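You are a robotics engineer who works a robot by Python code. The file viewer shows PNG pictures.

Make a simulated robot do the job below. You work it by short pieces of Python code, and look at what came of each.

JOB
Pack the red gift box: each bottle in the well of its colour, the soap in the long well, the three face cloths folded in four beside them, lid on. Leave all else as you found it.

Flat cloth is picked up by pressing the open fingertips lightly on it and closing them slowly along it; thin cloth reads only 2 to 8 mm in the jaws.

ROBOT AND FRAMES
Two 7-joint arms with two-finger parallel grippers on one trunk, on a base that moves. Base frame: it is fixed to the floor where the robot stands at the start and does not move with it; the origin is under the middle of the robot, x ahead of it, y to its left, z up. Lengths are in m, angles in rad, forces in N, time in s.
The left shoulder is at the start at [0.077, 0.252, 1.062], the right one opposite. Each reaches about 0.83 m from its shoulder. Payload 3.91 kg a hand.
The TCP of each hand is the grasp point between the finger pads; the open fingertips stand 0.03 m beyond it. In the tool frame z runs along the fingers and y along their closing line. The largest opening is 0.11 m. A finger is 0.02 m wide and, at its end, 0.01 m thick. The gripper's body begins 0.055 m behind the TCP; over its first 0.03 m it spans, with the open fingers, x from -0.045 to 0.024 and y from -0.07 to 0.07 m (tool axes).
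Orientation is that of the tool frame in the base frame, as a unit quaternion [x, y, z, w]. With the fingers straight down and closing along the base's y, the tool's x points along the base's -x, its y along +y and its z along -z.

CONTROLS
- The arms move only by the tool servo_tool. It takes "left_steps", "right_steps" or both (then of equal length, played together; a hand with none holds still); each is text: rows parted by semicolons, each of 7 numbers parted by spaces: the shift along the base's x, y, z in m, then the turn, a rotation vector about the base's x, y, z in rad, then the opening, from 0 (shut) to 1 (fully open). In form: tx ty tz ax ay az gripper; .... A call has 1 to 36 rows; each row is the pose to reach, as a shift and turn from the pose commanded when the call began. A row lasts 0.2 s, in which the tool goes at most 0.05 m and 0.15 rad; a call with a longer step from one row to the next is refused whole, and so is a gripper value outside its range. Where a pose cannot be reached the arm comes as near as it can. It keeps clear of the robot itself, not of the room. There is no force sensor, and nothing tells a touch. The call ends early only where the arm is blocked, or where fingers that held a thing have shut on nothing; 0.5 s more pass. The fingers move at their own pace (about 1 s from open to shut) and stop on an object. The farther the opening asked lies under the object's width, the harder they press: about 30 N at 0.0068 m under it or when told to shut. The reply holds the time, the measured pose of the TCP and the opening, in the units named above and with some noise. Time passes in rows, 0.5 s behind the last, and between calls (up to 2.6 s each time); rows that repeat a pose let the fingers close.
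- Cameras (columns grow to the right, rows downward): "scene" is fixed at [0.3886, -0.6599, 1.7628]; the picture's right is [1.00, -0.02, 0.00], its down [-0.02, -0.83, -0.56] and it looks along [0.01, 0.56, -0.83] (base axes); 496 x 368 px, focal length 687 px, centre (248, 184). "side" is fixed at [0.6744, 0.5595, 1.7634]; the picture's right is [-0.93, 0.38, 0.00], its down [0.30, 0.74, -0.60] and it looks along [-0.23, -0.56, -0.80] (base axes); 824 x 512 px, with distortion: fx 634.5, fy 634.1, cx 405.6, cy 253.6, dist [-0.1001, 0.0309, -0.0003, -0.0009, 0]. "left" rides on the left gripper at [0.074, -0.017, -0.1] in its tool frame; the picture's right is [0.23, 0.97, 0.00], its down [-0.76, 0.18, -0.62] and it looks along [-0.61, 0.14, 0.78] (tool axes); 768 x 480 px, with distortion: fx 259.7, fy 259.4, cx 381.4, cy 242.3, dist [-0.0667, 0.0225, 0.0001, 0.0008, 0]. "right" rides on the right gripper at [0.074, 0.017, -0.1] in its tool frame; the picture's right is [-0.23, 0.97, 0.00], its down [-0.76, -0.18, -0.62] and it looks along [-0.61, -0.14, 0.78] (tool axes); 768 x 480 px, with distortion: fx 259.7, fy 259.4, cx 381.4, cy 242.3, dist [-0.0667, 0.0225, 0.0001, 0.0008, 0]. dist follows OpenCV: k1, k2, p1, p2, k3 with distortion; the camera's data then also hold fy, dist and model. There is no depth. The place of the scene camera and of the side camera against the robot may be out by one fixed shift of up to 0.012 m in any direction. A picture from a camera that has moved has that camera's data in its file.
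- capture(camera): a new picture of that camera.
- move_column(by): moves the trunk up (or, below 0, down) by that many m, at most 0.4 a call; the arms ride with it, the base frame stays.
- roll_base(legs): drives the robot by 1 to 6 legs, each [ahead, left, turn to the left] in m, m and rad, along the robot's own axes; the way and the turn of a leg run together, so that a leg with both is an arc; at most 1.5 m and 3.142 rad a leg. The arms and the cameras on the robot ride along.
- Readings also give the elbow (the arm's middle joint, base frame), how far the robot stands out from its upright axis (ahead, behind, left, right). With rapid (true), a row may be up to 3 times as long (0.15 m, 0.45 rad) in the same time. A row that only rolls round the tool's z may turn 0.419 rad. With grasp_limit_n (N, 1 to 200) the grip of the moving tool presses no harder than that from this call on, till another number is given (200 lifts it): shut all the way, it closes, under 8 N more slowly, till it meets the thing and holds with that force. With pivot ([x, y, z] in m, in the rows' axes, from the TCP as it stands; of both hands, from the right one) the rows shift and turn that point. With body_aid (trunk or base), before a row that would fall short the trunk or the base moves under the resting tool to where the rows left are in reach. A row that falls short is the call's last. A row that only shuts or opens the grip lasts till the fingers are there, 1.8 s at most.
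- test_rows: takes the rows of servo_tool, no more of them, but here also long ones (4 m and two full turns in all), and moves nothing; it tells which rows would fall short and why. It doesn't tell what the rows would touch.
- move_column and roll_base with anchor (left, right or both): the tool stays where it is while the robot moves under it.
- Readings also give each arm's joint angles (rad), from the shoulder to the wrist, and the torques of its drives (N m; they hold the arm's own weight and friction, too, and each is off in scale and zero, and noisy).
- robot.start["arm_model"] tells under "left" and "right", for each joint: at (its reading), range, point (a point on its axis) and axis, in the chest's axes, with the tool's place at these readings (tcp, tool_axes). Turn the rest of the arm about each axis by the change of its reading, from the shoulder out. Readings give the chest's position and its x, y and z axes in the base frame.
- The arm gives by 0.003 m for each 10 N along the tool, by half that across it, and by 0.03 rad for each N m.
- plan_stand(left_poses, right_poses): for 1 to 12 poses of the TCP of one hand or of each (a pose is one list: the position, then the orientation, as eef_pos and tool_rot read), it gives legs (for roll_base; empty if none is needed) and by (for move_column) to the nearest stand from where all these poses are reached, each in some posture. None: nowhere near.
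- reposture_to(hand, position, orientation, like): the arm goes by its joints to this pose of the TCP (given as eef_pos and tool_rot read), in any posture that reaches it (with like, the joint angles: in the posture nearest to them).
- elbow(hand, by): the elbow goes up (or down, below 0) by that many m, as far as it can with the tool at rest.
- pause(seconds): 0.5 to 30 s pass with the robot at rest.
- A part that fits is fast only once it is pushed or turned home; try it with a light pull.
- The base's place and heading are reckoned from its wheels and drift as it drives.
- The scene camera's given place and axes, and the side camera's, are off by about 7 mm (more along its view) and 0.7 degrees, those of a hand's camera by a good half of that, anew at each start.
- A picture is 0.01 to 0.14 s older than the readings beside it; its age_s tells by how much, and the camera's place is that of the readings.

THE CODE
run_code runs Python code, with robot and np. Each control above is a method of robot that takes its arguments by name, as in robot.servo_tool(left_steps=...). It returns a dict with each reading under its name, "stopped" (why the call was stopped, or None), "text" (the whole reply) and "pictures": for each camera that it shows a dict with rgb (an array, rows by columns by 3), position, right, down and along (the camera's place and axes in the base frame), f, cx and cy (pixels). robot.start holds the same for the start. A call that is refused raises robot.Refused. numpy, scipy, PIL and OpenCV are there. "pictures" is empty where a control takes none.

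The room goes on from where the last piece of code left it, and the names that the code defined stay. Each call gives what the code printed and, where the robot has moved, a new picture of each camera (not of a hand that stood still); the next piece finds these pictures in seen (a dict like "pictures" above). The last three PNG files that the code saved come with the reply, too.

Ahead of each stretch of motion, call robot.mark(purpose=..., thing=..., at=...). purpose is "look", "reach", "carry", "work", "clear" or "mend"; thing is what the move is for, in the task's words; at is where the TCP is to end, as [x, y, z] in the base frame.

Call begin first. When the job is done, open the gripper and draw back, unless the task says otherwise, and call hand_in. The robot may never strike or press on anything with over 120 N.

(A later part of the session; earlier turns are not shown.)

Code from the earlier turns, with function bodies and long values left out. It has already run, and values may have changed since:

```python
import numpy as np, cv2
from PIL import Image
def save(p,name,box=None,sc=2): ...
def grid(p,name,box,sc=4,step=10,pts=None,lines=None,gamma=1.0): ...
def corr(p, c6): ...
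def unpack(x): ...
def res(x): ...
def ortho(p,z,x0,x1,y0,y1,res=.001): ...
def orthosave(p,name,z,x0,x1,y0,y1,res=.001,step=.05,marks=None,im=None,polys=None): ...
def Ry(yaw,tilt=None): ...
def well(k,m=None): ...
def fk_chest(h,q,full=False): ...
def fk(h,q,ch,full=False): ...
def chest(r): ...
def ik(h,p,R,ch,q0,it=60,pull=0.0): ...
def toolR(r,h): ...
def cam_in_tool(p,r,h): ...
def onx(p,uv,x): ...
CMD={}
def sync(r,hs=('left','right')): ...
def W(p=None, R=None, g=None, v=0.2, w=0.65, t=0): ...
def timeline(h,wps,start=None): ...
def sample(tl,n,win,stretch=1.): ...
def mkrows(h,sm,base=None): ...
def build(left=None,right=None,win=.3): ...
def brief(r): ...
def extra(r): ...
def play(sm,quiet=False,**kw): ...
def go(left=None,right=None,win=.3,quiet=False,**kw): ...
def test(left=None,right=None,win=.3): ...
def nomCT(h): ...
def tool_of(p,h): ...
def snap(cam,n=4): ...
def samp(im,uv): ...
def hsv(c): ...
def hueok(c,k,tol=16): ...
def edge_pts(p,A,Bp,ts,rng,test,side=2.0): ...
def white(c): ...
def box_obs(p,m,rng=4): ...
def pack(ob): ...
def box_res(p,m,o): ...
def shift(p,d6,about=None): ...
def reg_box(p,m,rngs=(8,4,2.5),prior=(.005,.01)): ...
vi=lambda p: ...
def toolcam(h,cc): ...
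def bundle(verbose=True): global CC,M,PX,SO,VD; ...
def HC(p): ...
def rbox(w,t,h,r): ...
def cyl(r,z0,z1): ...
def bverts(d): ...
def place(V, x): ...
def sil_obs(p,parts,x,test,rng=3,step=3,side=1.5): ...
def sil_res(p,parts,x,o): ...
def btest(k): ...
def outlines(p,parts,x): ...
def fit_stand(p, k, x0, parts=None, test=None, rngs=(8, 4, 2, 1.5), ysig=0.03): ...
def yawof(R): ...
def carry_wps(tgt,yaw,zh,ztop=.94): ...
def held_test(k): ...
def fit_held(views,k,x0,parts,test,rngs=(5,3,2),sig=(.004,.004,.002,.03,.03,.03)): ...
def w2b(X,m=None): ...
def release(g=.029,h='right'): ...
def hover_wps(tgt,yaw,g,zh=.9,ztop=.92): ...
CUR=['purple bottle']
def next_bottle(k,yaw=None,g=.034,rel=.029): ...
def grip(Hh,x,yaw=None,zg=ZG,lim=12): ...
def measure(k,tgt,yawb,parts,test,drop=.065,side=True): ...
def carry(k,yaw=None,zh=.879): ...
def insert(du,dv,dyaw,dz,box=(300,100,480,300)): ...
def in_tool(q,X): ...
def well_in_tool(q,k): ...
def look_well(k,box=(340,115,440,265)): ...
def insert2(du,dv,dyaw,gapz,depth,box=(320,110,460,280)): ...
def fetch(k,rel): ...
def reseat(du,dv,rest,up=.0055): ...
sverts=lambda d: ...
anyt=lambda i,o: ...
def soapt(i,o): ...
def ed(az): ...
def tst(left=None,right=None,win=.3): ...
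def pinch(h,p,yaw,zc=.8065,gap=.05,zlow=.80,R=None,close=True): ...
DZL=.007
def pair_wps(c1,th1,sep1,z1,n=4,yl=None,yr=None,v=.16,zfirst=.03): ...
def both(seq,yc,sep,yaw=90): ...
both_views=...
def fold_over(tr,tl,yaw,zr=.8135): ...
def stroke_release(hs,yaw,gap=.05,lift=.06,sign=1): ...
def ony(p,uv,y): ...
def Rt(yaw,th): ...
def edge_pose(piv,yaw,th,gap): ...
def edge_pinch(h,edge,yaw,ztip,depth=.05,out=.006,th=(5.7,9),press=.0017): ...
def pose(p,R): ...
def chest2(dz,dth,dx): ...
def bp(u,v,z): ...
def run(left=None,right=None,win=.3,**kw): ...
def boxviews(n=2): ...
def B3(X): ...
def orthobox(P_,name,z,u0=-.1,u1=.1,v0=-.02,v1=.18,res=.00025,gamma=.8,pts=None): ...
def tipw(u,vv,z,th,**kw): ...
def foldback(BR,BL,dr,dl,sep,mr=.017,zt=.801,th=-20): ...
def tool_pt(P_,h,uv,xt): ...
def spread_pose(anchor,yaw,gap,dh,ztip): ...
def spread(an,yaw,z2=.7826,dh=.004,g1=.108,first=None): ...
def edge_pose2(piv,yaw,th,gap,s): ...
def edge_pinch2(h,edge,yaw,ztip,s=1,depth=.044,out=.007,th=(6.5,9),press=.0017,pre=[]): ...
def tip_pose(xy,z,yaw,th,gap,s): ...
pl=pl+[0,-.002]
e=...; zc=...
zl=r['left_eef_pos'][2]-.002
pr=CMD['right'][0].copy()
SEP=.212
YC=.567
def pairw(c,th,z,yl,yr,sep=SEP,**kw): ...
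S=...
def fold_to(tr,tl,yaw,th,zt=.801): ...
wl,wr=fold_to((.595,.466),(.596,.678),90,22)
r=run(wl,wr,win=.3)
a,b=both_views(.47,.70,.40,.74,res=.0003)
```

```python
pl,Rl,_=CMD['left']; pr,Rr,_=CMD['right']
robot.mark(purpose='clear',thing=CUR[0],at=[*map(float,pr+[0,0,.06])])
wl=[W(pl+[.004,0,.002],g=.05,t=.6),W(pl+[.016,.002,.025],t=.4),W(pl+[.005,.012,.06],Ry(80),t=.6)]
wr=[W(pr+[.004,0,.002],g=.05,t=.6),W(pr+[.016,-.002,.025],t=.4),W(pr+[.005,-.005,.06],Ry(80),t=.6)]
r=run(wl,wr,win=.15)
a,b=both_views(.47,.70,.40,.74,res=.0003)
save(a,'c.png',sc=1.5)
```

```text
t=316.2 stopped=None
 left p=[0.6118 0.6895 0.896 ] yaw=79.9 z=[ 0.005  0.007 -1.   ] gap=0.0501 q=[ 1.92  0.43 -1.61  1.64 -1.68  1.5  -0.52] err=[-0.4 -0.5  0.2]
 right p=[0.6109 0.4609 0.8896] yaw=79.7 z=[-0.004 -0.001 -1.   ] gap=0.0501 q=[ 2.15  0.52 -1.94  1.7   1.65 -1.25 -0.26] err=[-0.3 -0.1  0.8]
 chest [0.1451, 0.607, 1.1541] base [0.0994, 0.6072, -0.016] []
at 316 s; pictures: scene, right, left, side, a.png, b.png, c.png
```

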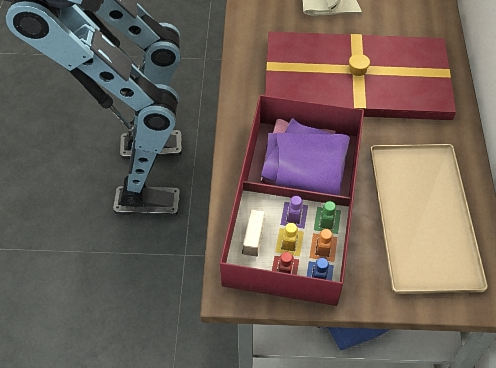

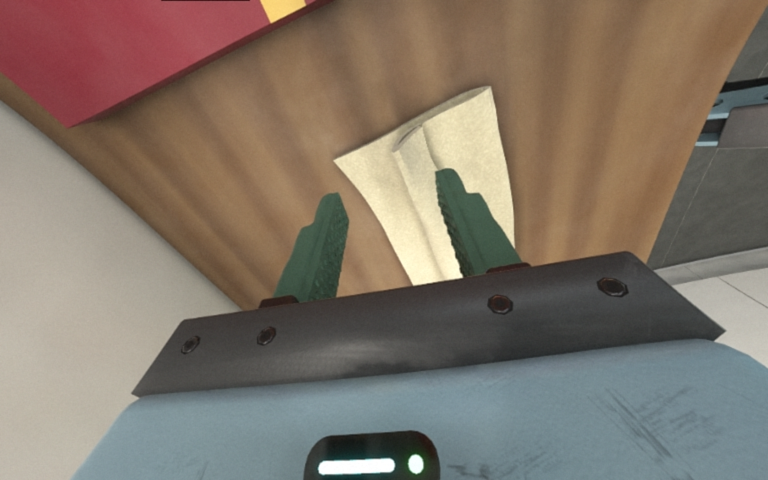

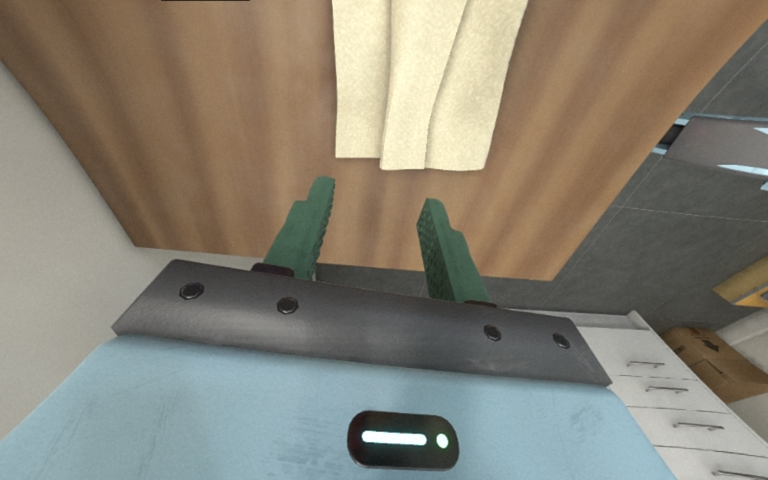

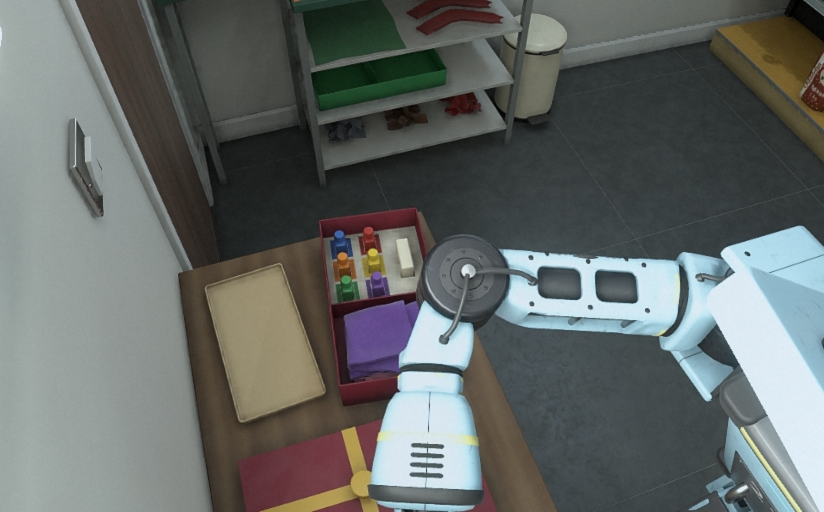

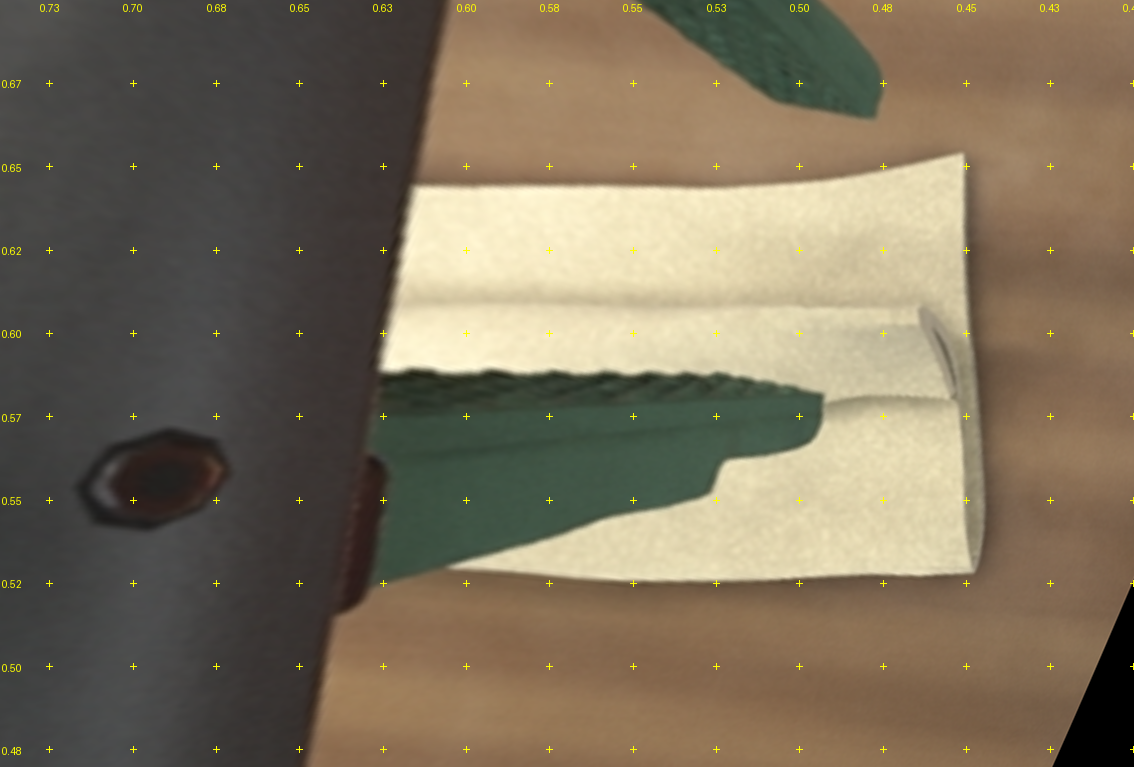

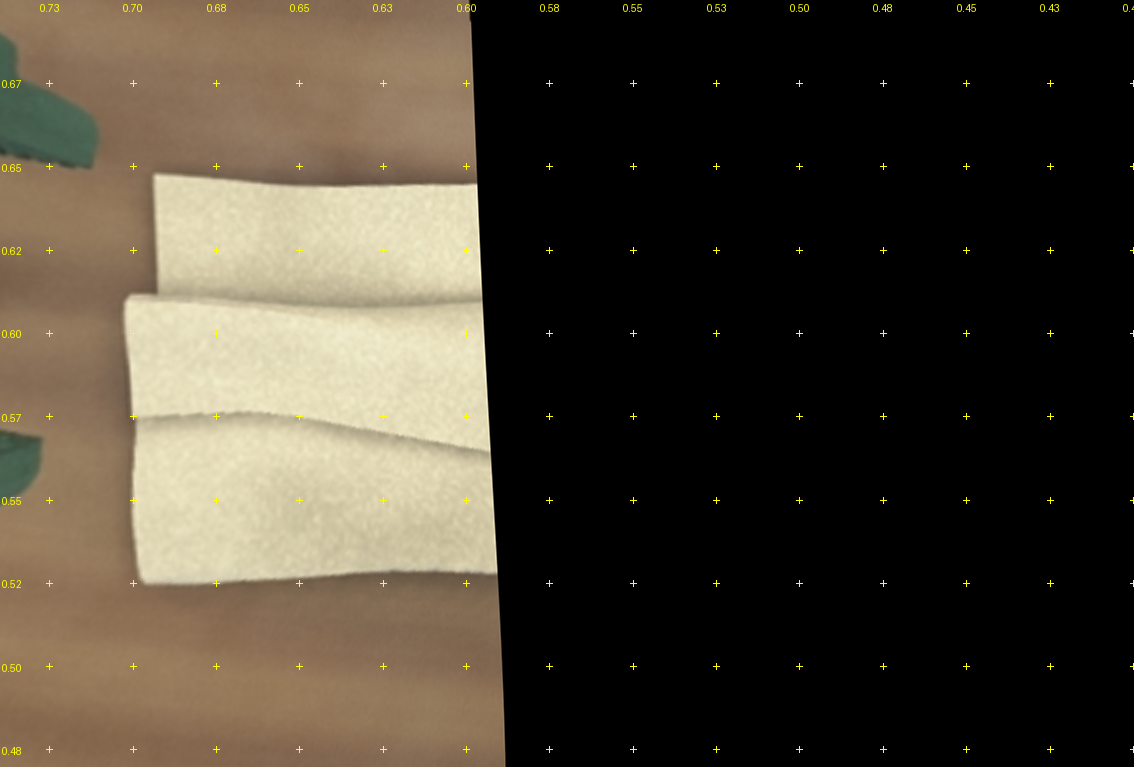

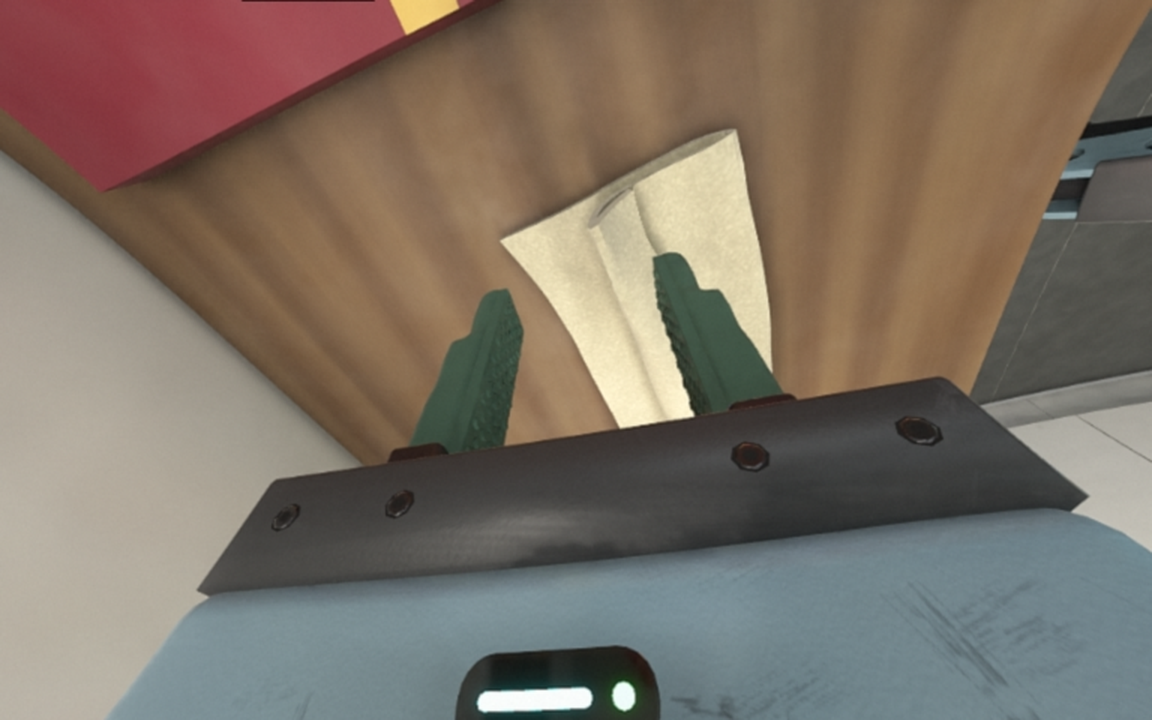

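```python
import inspect
a,b=both_views(.48,.70,.40,.76,dz=.008,res=.0004)
im=np.concatenate([a['rgb'],b['rgb']],0); Image.fromarray(im).save('c.png')
```

```text
at 316 s; pictures: a.png, b.png, c.png
```

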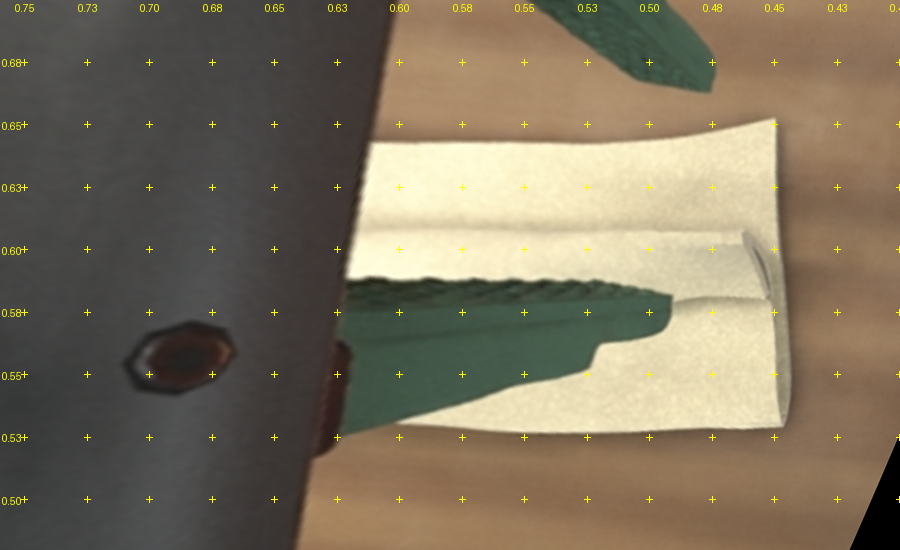

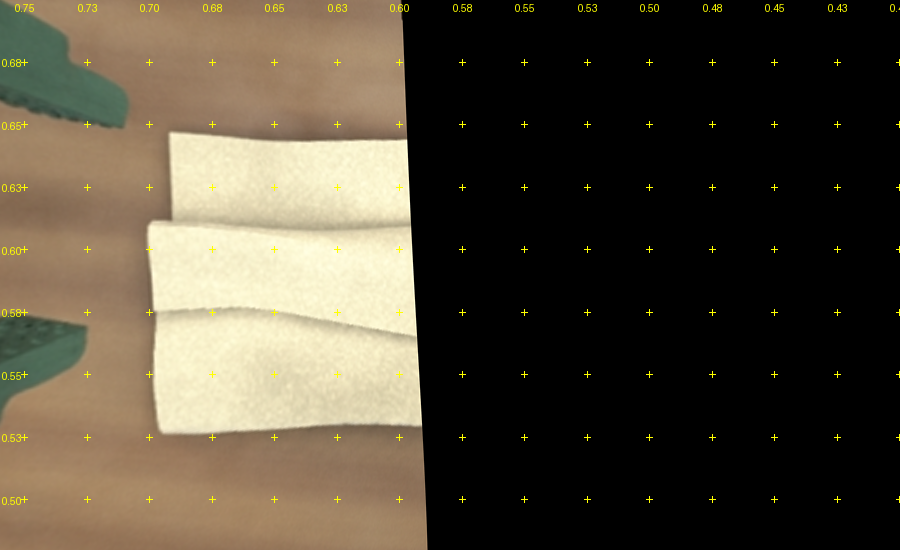

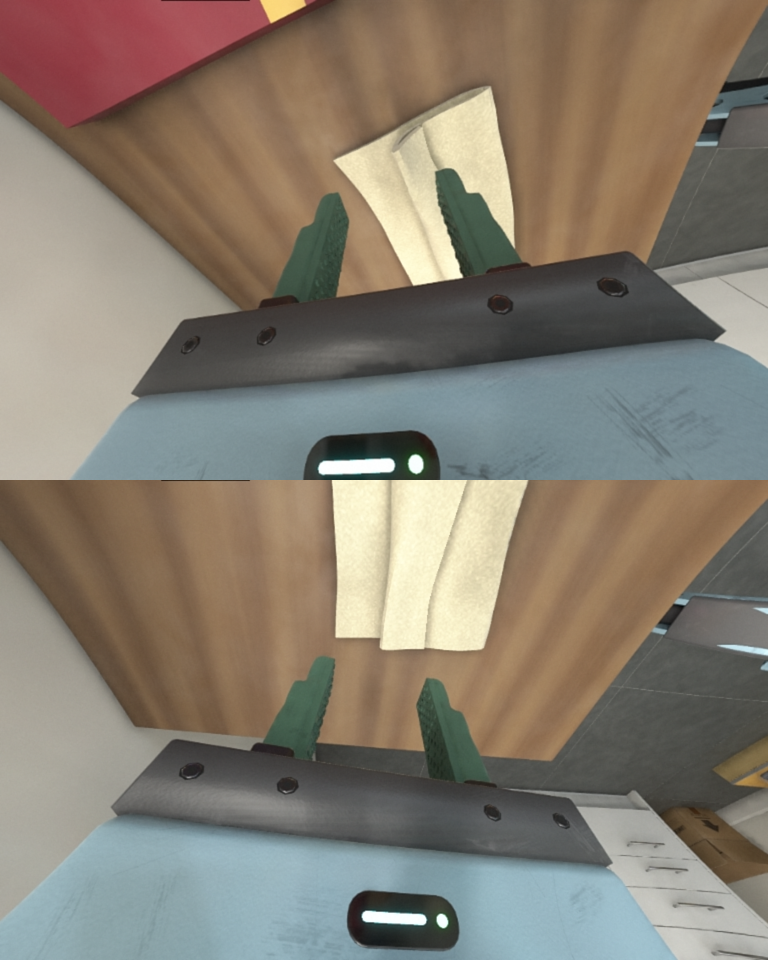

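```python
grid(a,'a.png',(325,70,525,210),5); grid(b,'b.png',(320,90,520,200),5)
c=snap('side',3); grid(c,'c.png',(0,100,824,512),1.2,step=50)
print(a['position'],b['position'])
```

```text
[0.5812 0.3916 0.9897] [0.6158 0.6136 0.9952]
at 316 s; pictures: a.png, b.png, c.png
```

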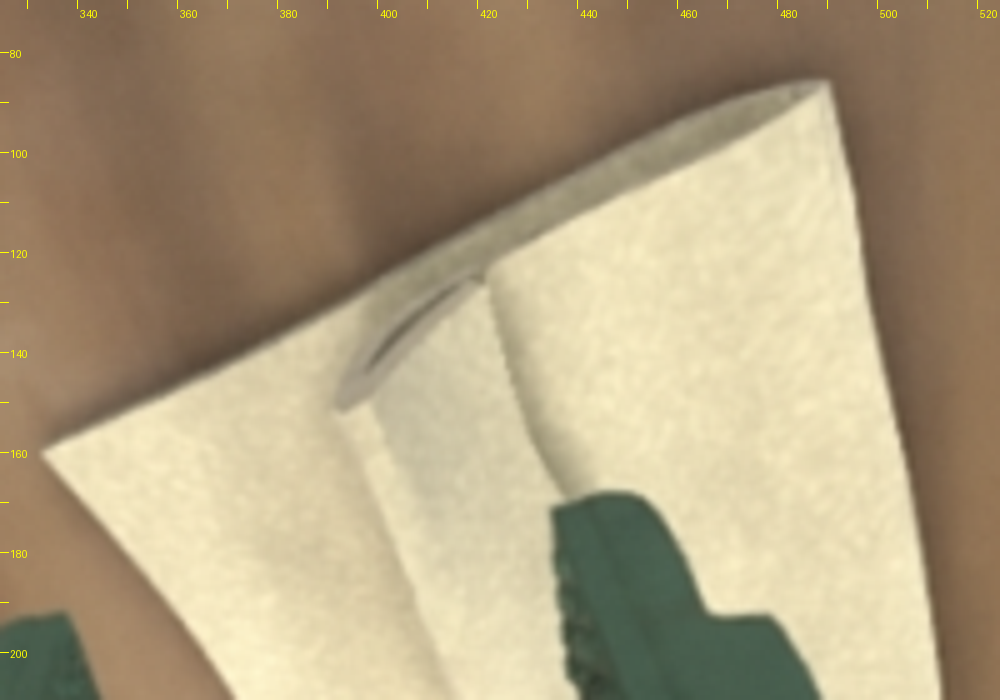

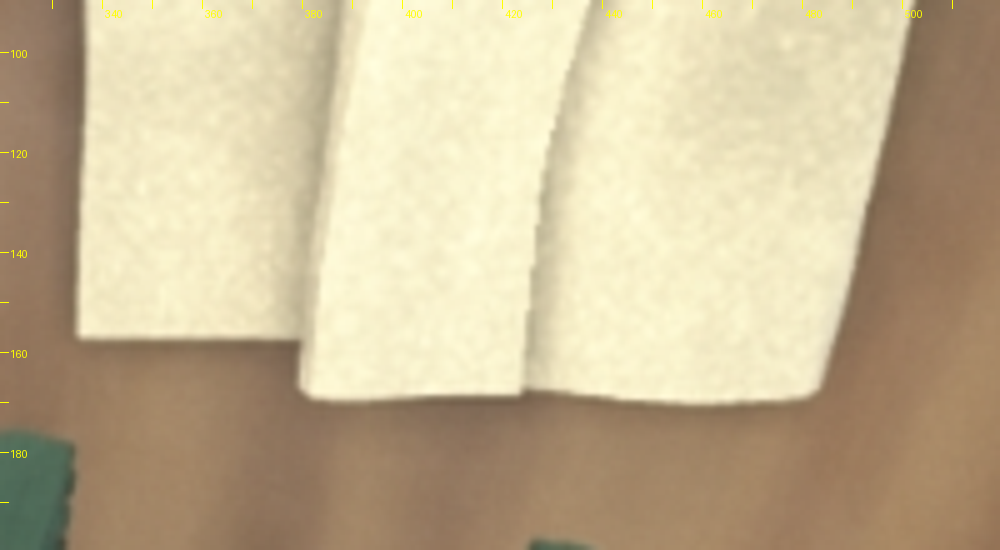

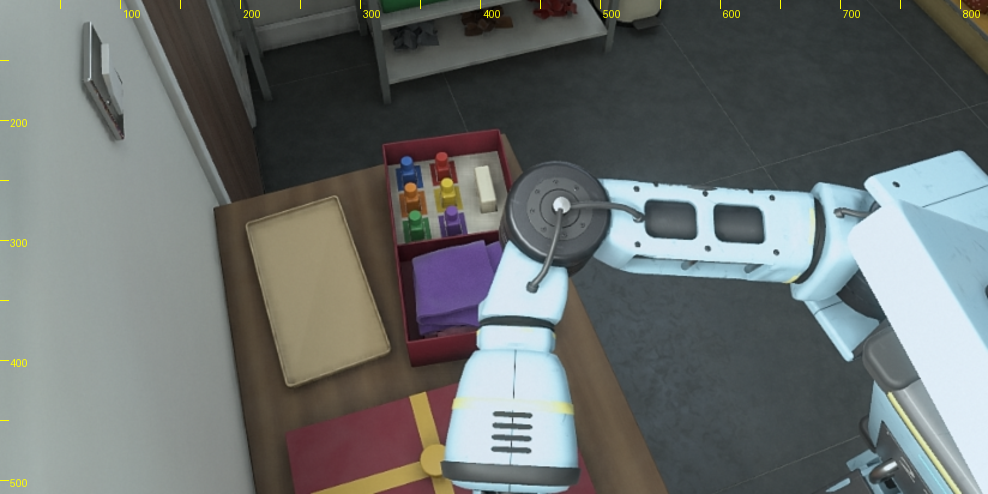

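```python
def unhem_pose(anchor,yaw,gap,dh,ztip):
    th=np.degrees(np.arctan(dh/(gap+.01))); R=Rt(yaw,-th)
    return np.r_[anchor,ztip]-R.apply([0,(gap/2+.005),.03]),R
an={'right':np.array([.538,.478]),'left':np.array([.538,.670])}
zt={h:.7826+(DZL if h=='left' else 0)-.0012 for h in an}
ws={}
for h in an:
    p,R=unhem_pose(an[h],90,.012,.001,zt[h]); ws[h]=[W(p+[0,0,.03],R,.012,v=.12,t=.8),W(p+[0,0,.008],v=.07),W(p,v=.035)]
    print(h,p)
robot.mark(purpose='mend',thing='cream face cloth',at=[float(v) for v in ws['right'][-1]['p']])
r=run(ws['left'],ws['right'],win=.2,quiet=True)
for h in an:
    e=r[h+'_eef_pos'][2]-CMD[h][0][2]; print(h,'press',round(e*1000,1),r[h+'_finger_gap'])
a=snap('right',2); b=snap('left',2)
grid(a,'a.png',(260,100,520,300),4); grid(b,'b.png',(260,100,520,300),4)
```

```text
right [0.5476 0.478  0.8119]
left [0.5476 0.67   0.8189]
right press 1.9 0.0121
left press 1.3 0.0121
at 318 s; pictures: scene, right, left, side, a.png, b.png
```

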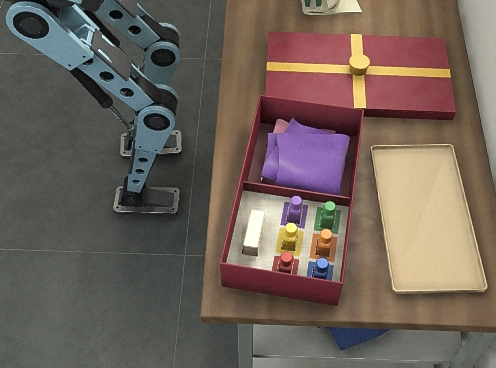

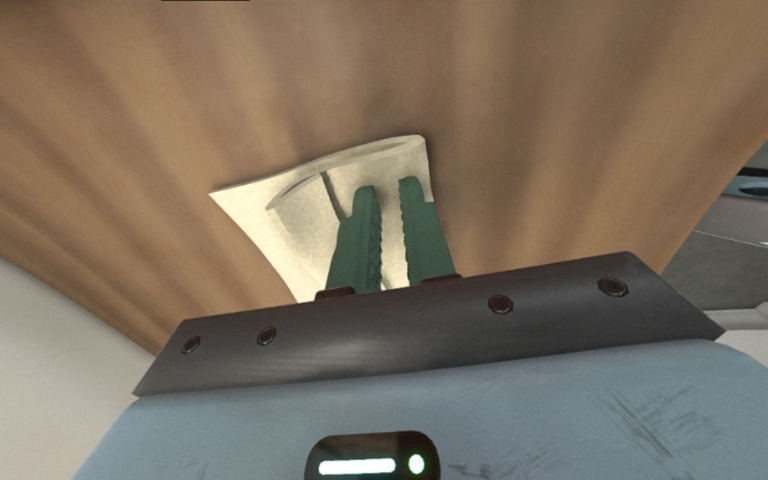

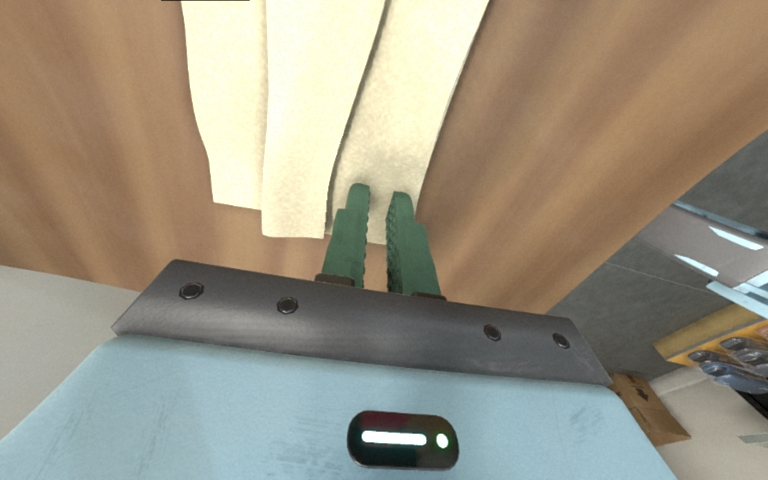

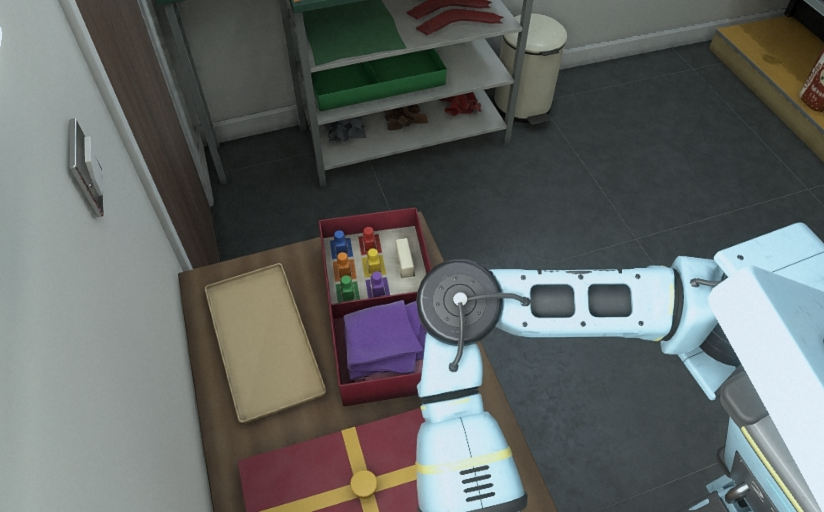

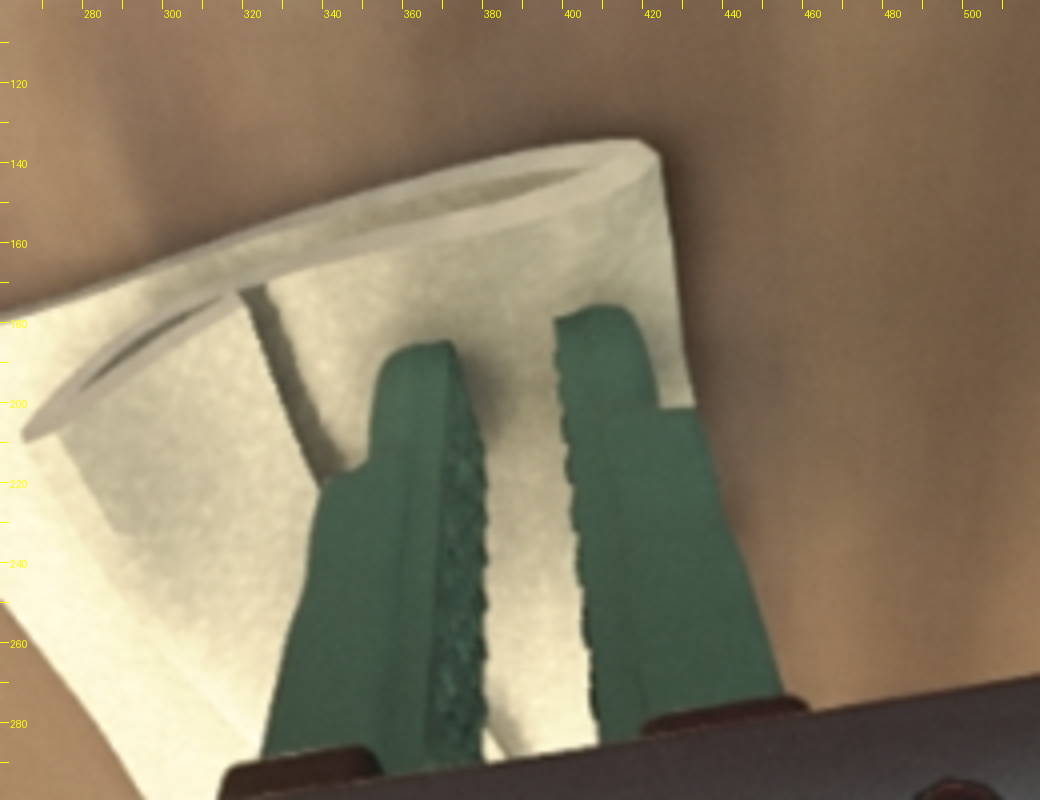

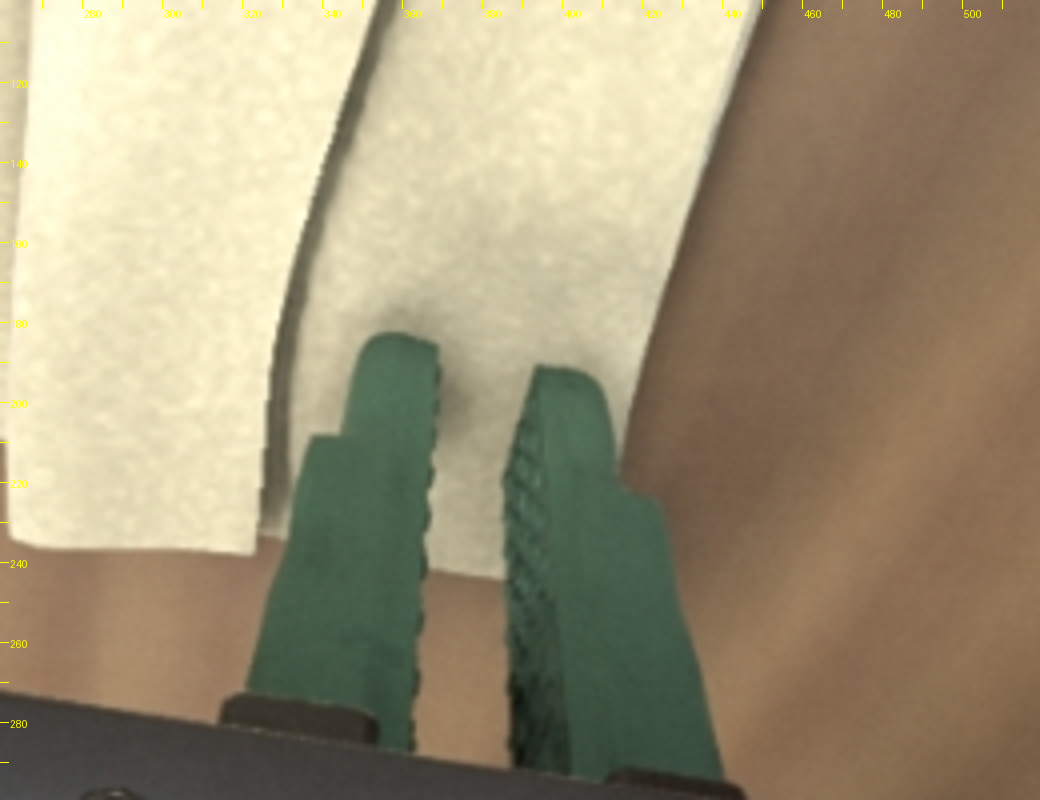

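```python
zt['right']+=.0005
prof=[(.022,.001),(.032,.001),(.042,.0035),(.052,.0065),(.064,.0085),(.078,.009),(.093,.008),(.108,.005),(.108,.005)]
sm={h:[(*unhem_pose(an[h],90,g,dh,zt[h]),g/.11) for g,dh in prof] for h in an}
robot.mark(purpose='mend',thing='cream face cloth',at=[float(v) for v in sm['right'][-1][0]])
r=play(sm)
a=snap('right',2); b=snap('left',2)
grid(a,'a.png',(200,60,560,300),3); grid(b,'b.png',(200,0,560,300),3)
```

```text
t=320.0 stopped=None
 left p=[0.5958 0.6697 0.8213] yaw=89.8 z=[ 0.041  0.007 -0.999] gap=0.1080 q=[ 1.79  0.38 -1.67  1.63 -1.84  1.4  -0.27] err=[ 0.1 -0.3  0.4]
 right p=[0.5962 0.4783 0.8153] yaw=89.8 z=[ 0.041  0.001 -0.999] gap=0.1078 q=[ 2.04  0.47 -2.02  1.7   1.48 -1.12 -0.32] err=[0.5 0.3 0.9]
 chest [0.1452, 0.6071, 1.1537] base [0.0994, 0.6072, -0.016] []
at 320 s; pictures: scene, right, left, side, a.png, b.png
```

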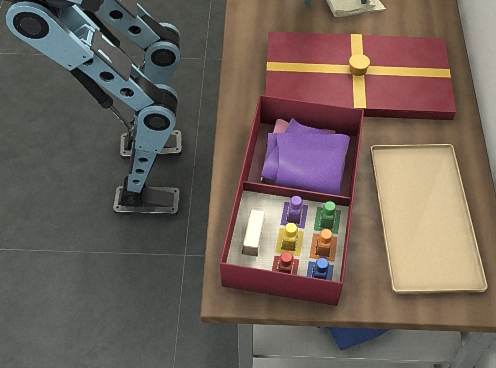

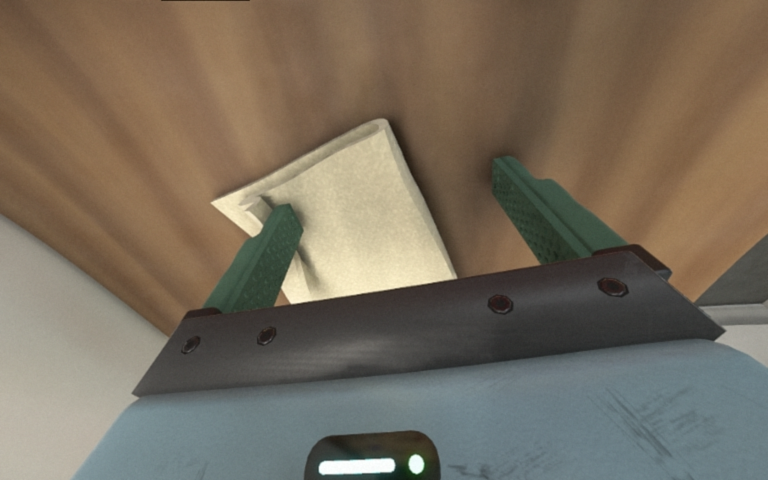

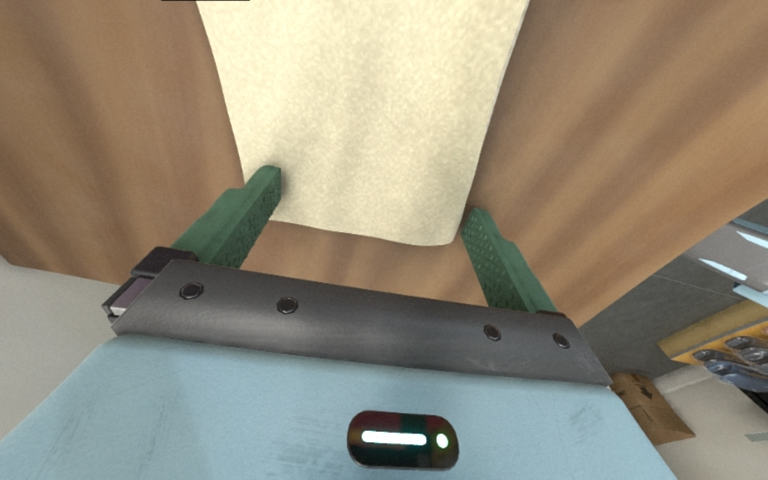

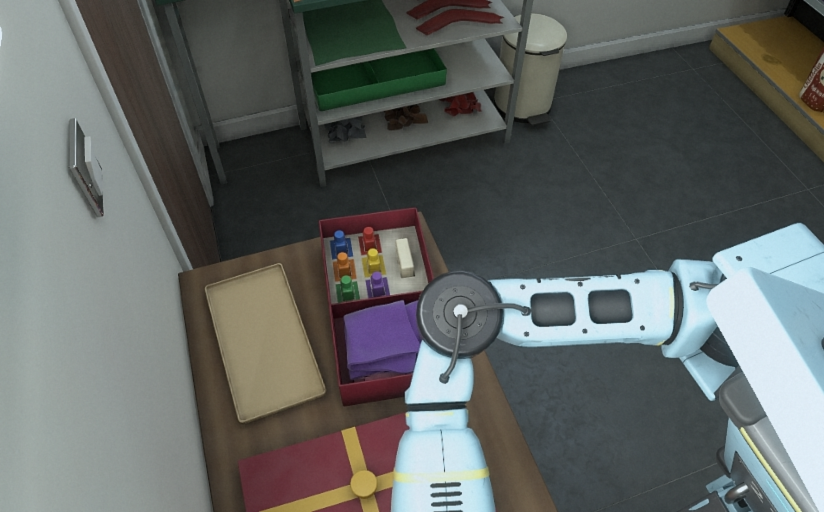

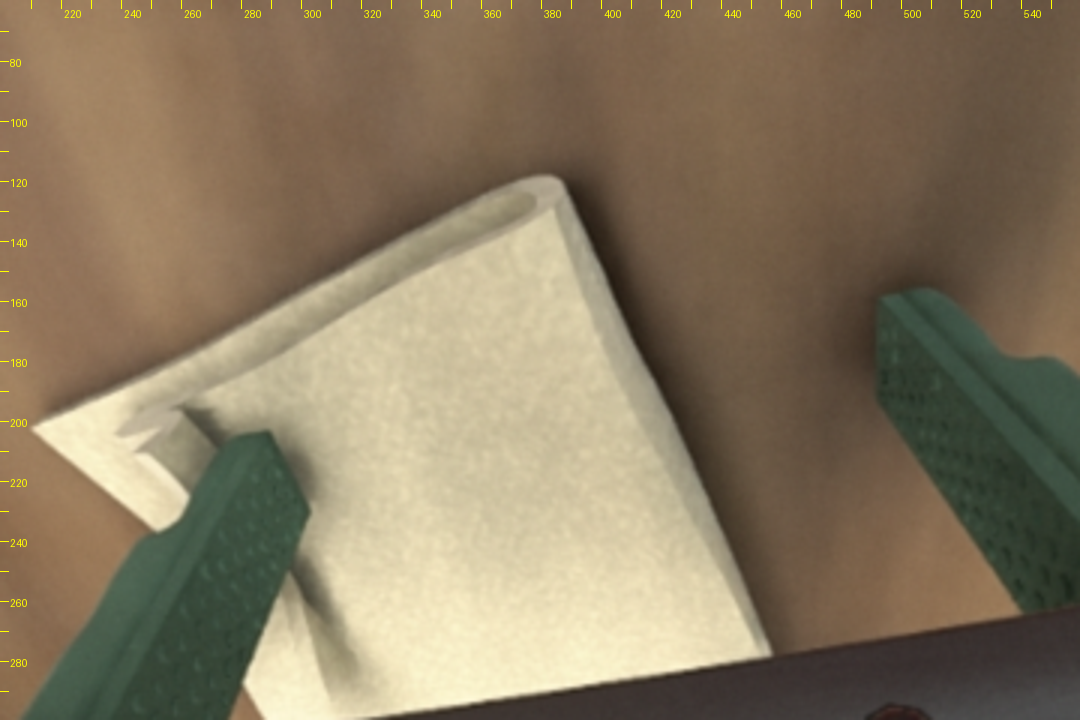

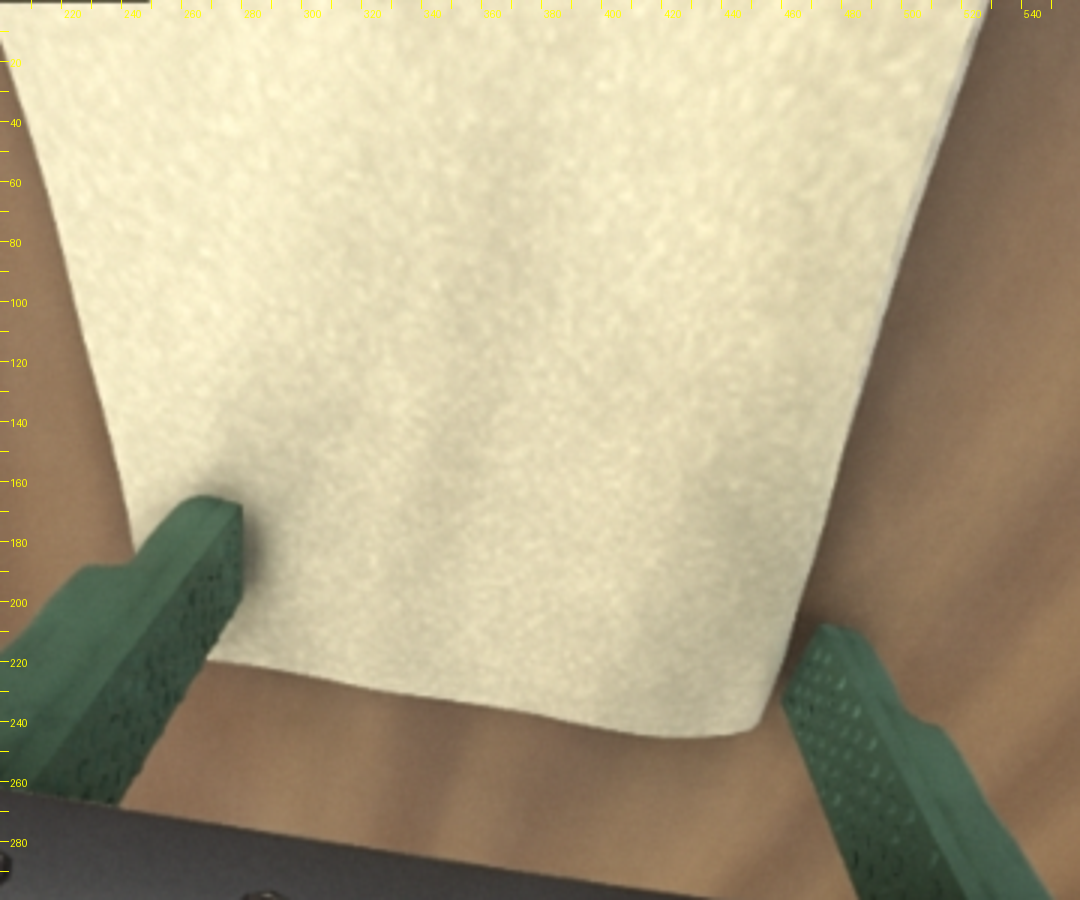

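```python
a,b=both_views(.50,.74,.40,.76,dz=.008,res=.0004)
grid(a,'c.png',(200,160,360,310),6)
```

```text
at 320 s; pictures: a.png, b.png, c.png
```

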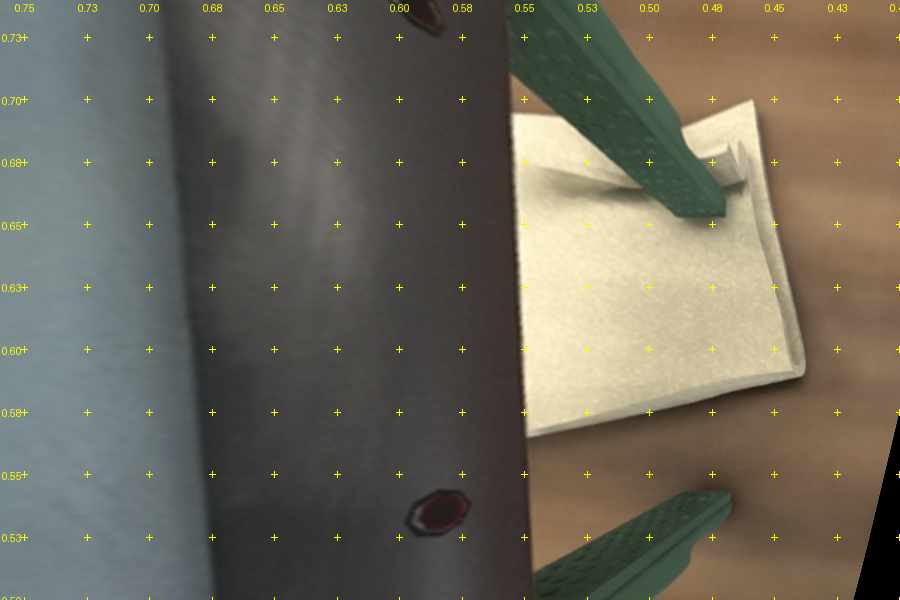

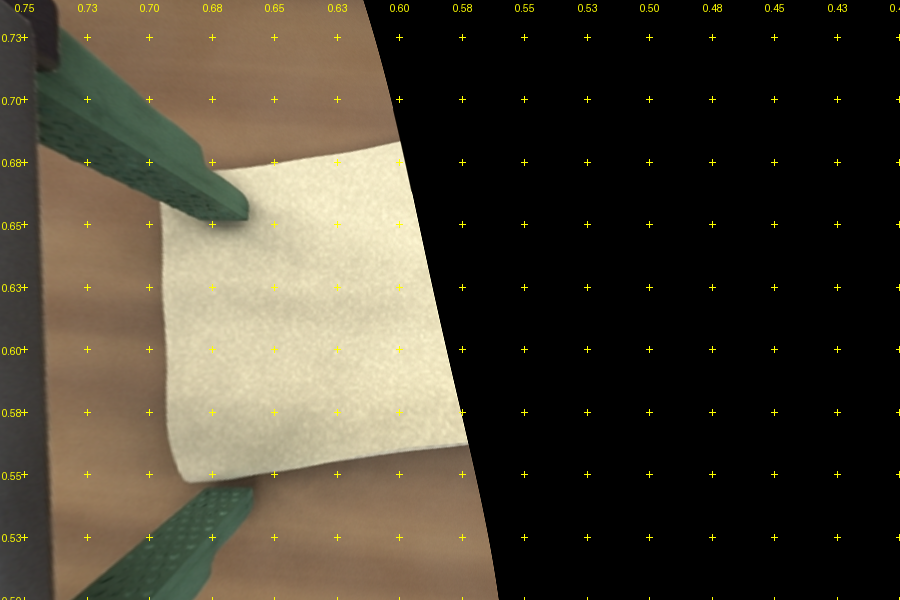

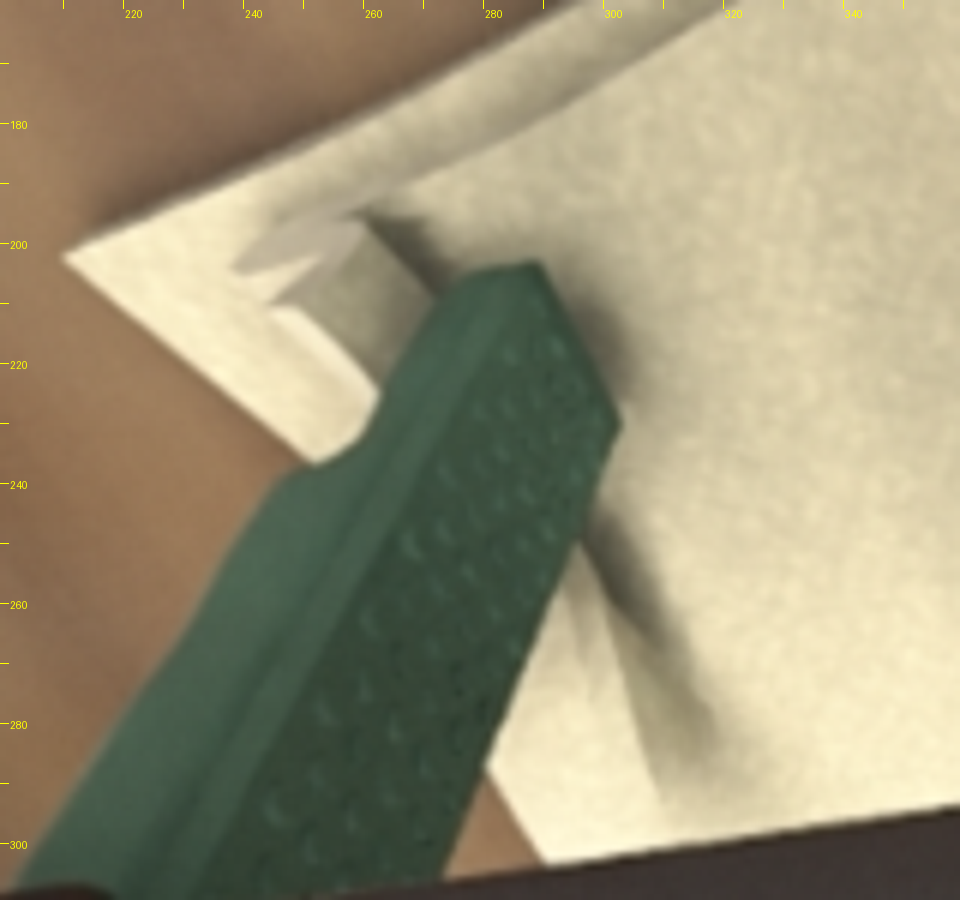

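```python
pR=CMD['right'][0].copy(); pL=CMD['left'][0].copy()
wr=[W(pR+[.010,0,.004],v=.04),W(pR+[.028,0,.008],v=.06),W(pR+[.036,0,.03],v=.1),W([.63,.49,.90],Ry(70),.051,v=.14)]
wl=[W(pL+[0,0,.03],v=.08),W([.59,.74,.90],Ry(85),.08,v=.14)]
print(tst(wl,wr))
robot.mark(purpose='mend',thing='cream face cloth',at=[.63,.49,.90])
r=run(wl,wr)
a,b=both_views(.50,.74,.40,.76,dz=.008,res=.0004)
grid(a,'c.png',(260,20,560,260),3)
```

```text
True
t=322.3 stopped=None
 left p=[0.5899 0.7402 0.9003] yaw=84.9 z=[-0.003  0.003 -1.   ] gap=0.0800 q=[ 1.92  0.59 -1.6   1.8  -1.67  1.51 -0.44] err=[-0.1  0.2  0.3]
 right p=[0.6297 0.4897 0.9002] yaw=69.9 z=[-0.002 -0.001 -1.   ] gap=0.0511 q=[ 2.16  0.43 -1.93  1.59  1.7  -1.27 -0.11] err=[-0.3 -0.3  0.2]
 chest [0.1449, 0.607, 1.1542] base [0.0994, 0.6072, -0.016] []
at 322 s; pictures: scene, right, left, side, a.png, b.png, c.png
```

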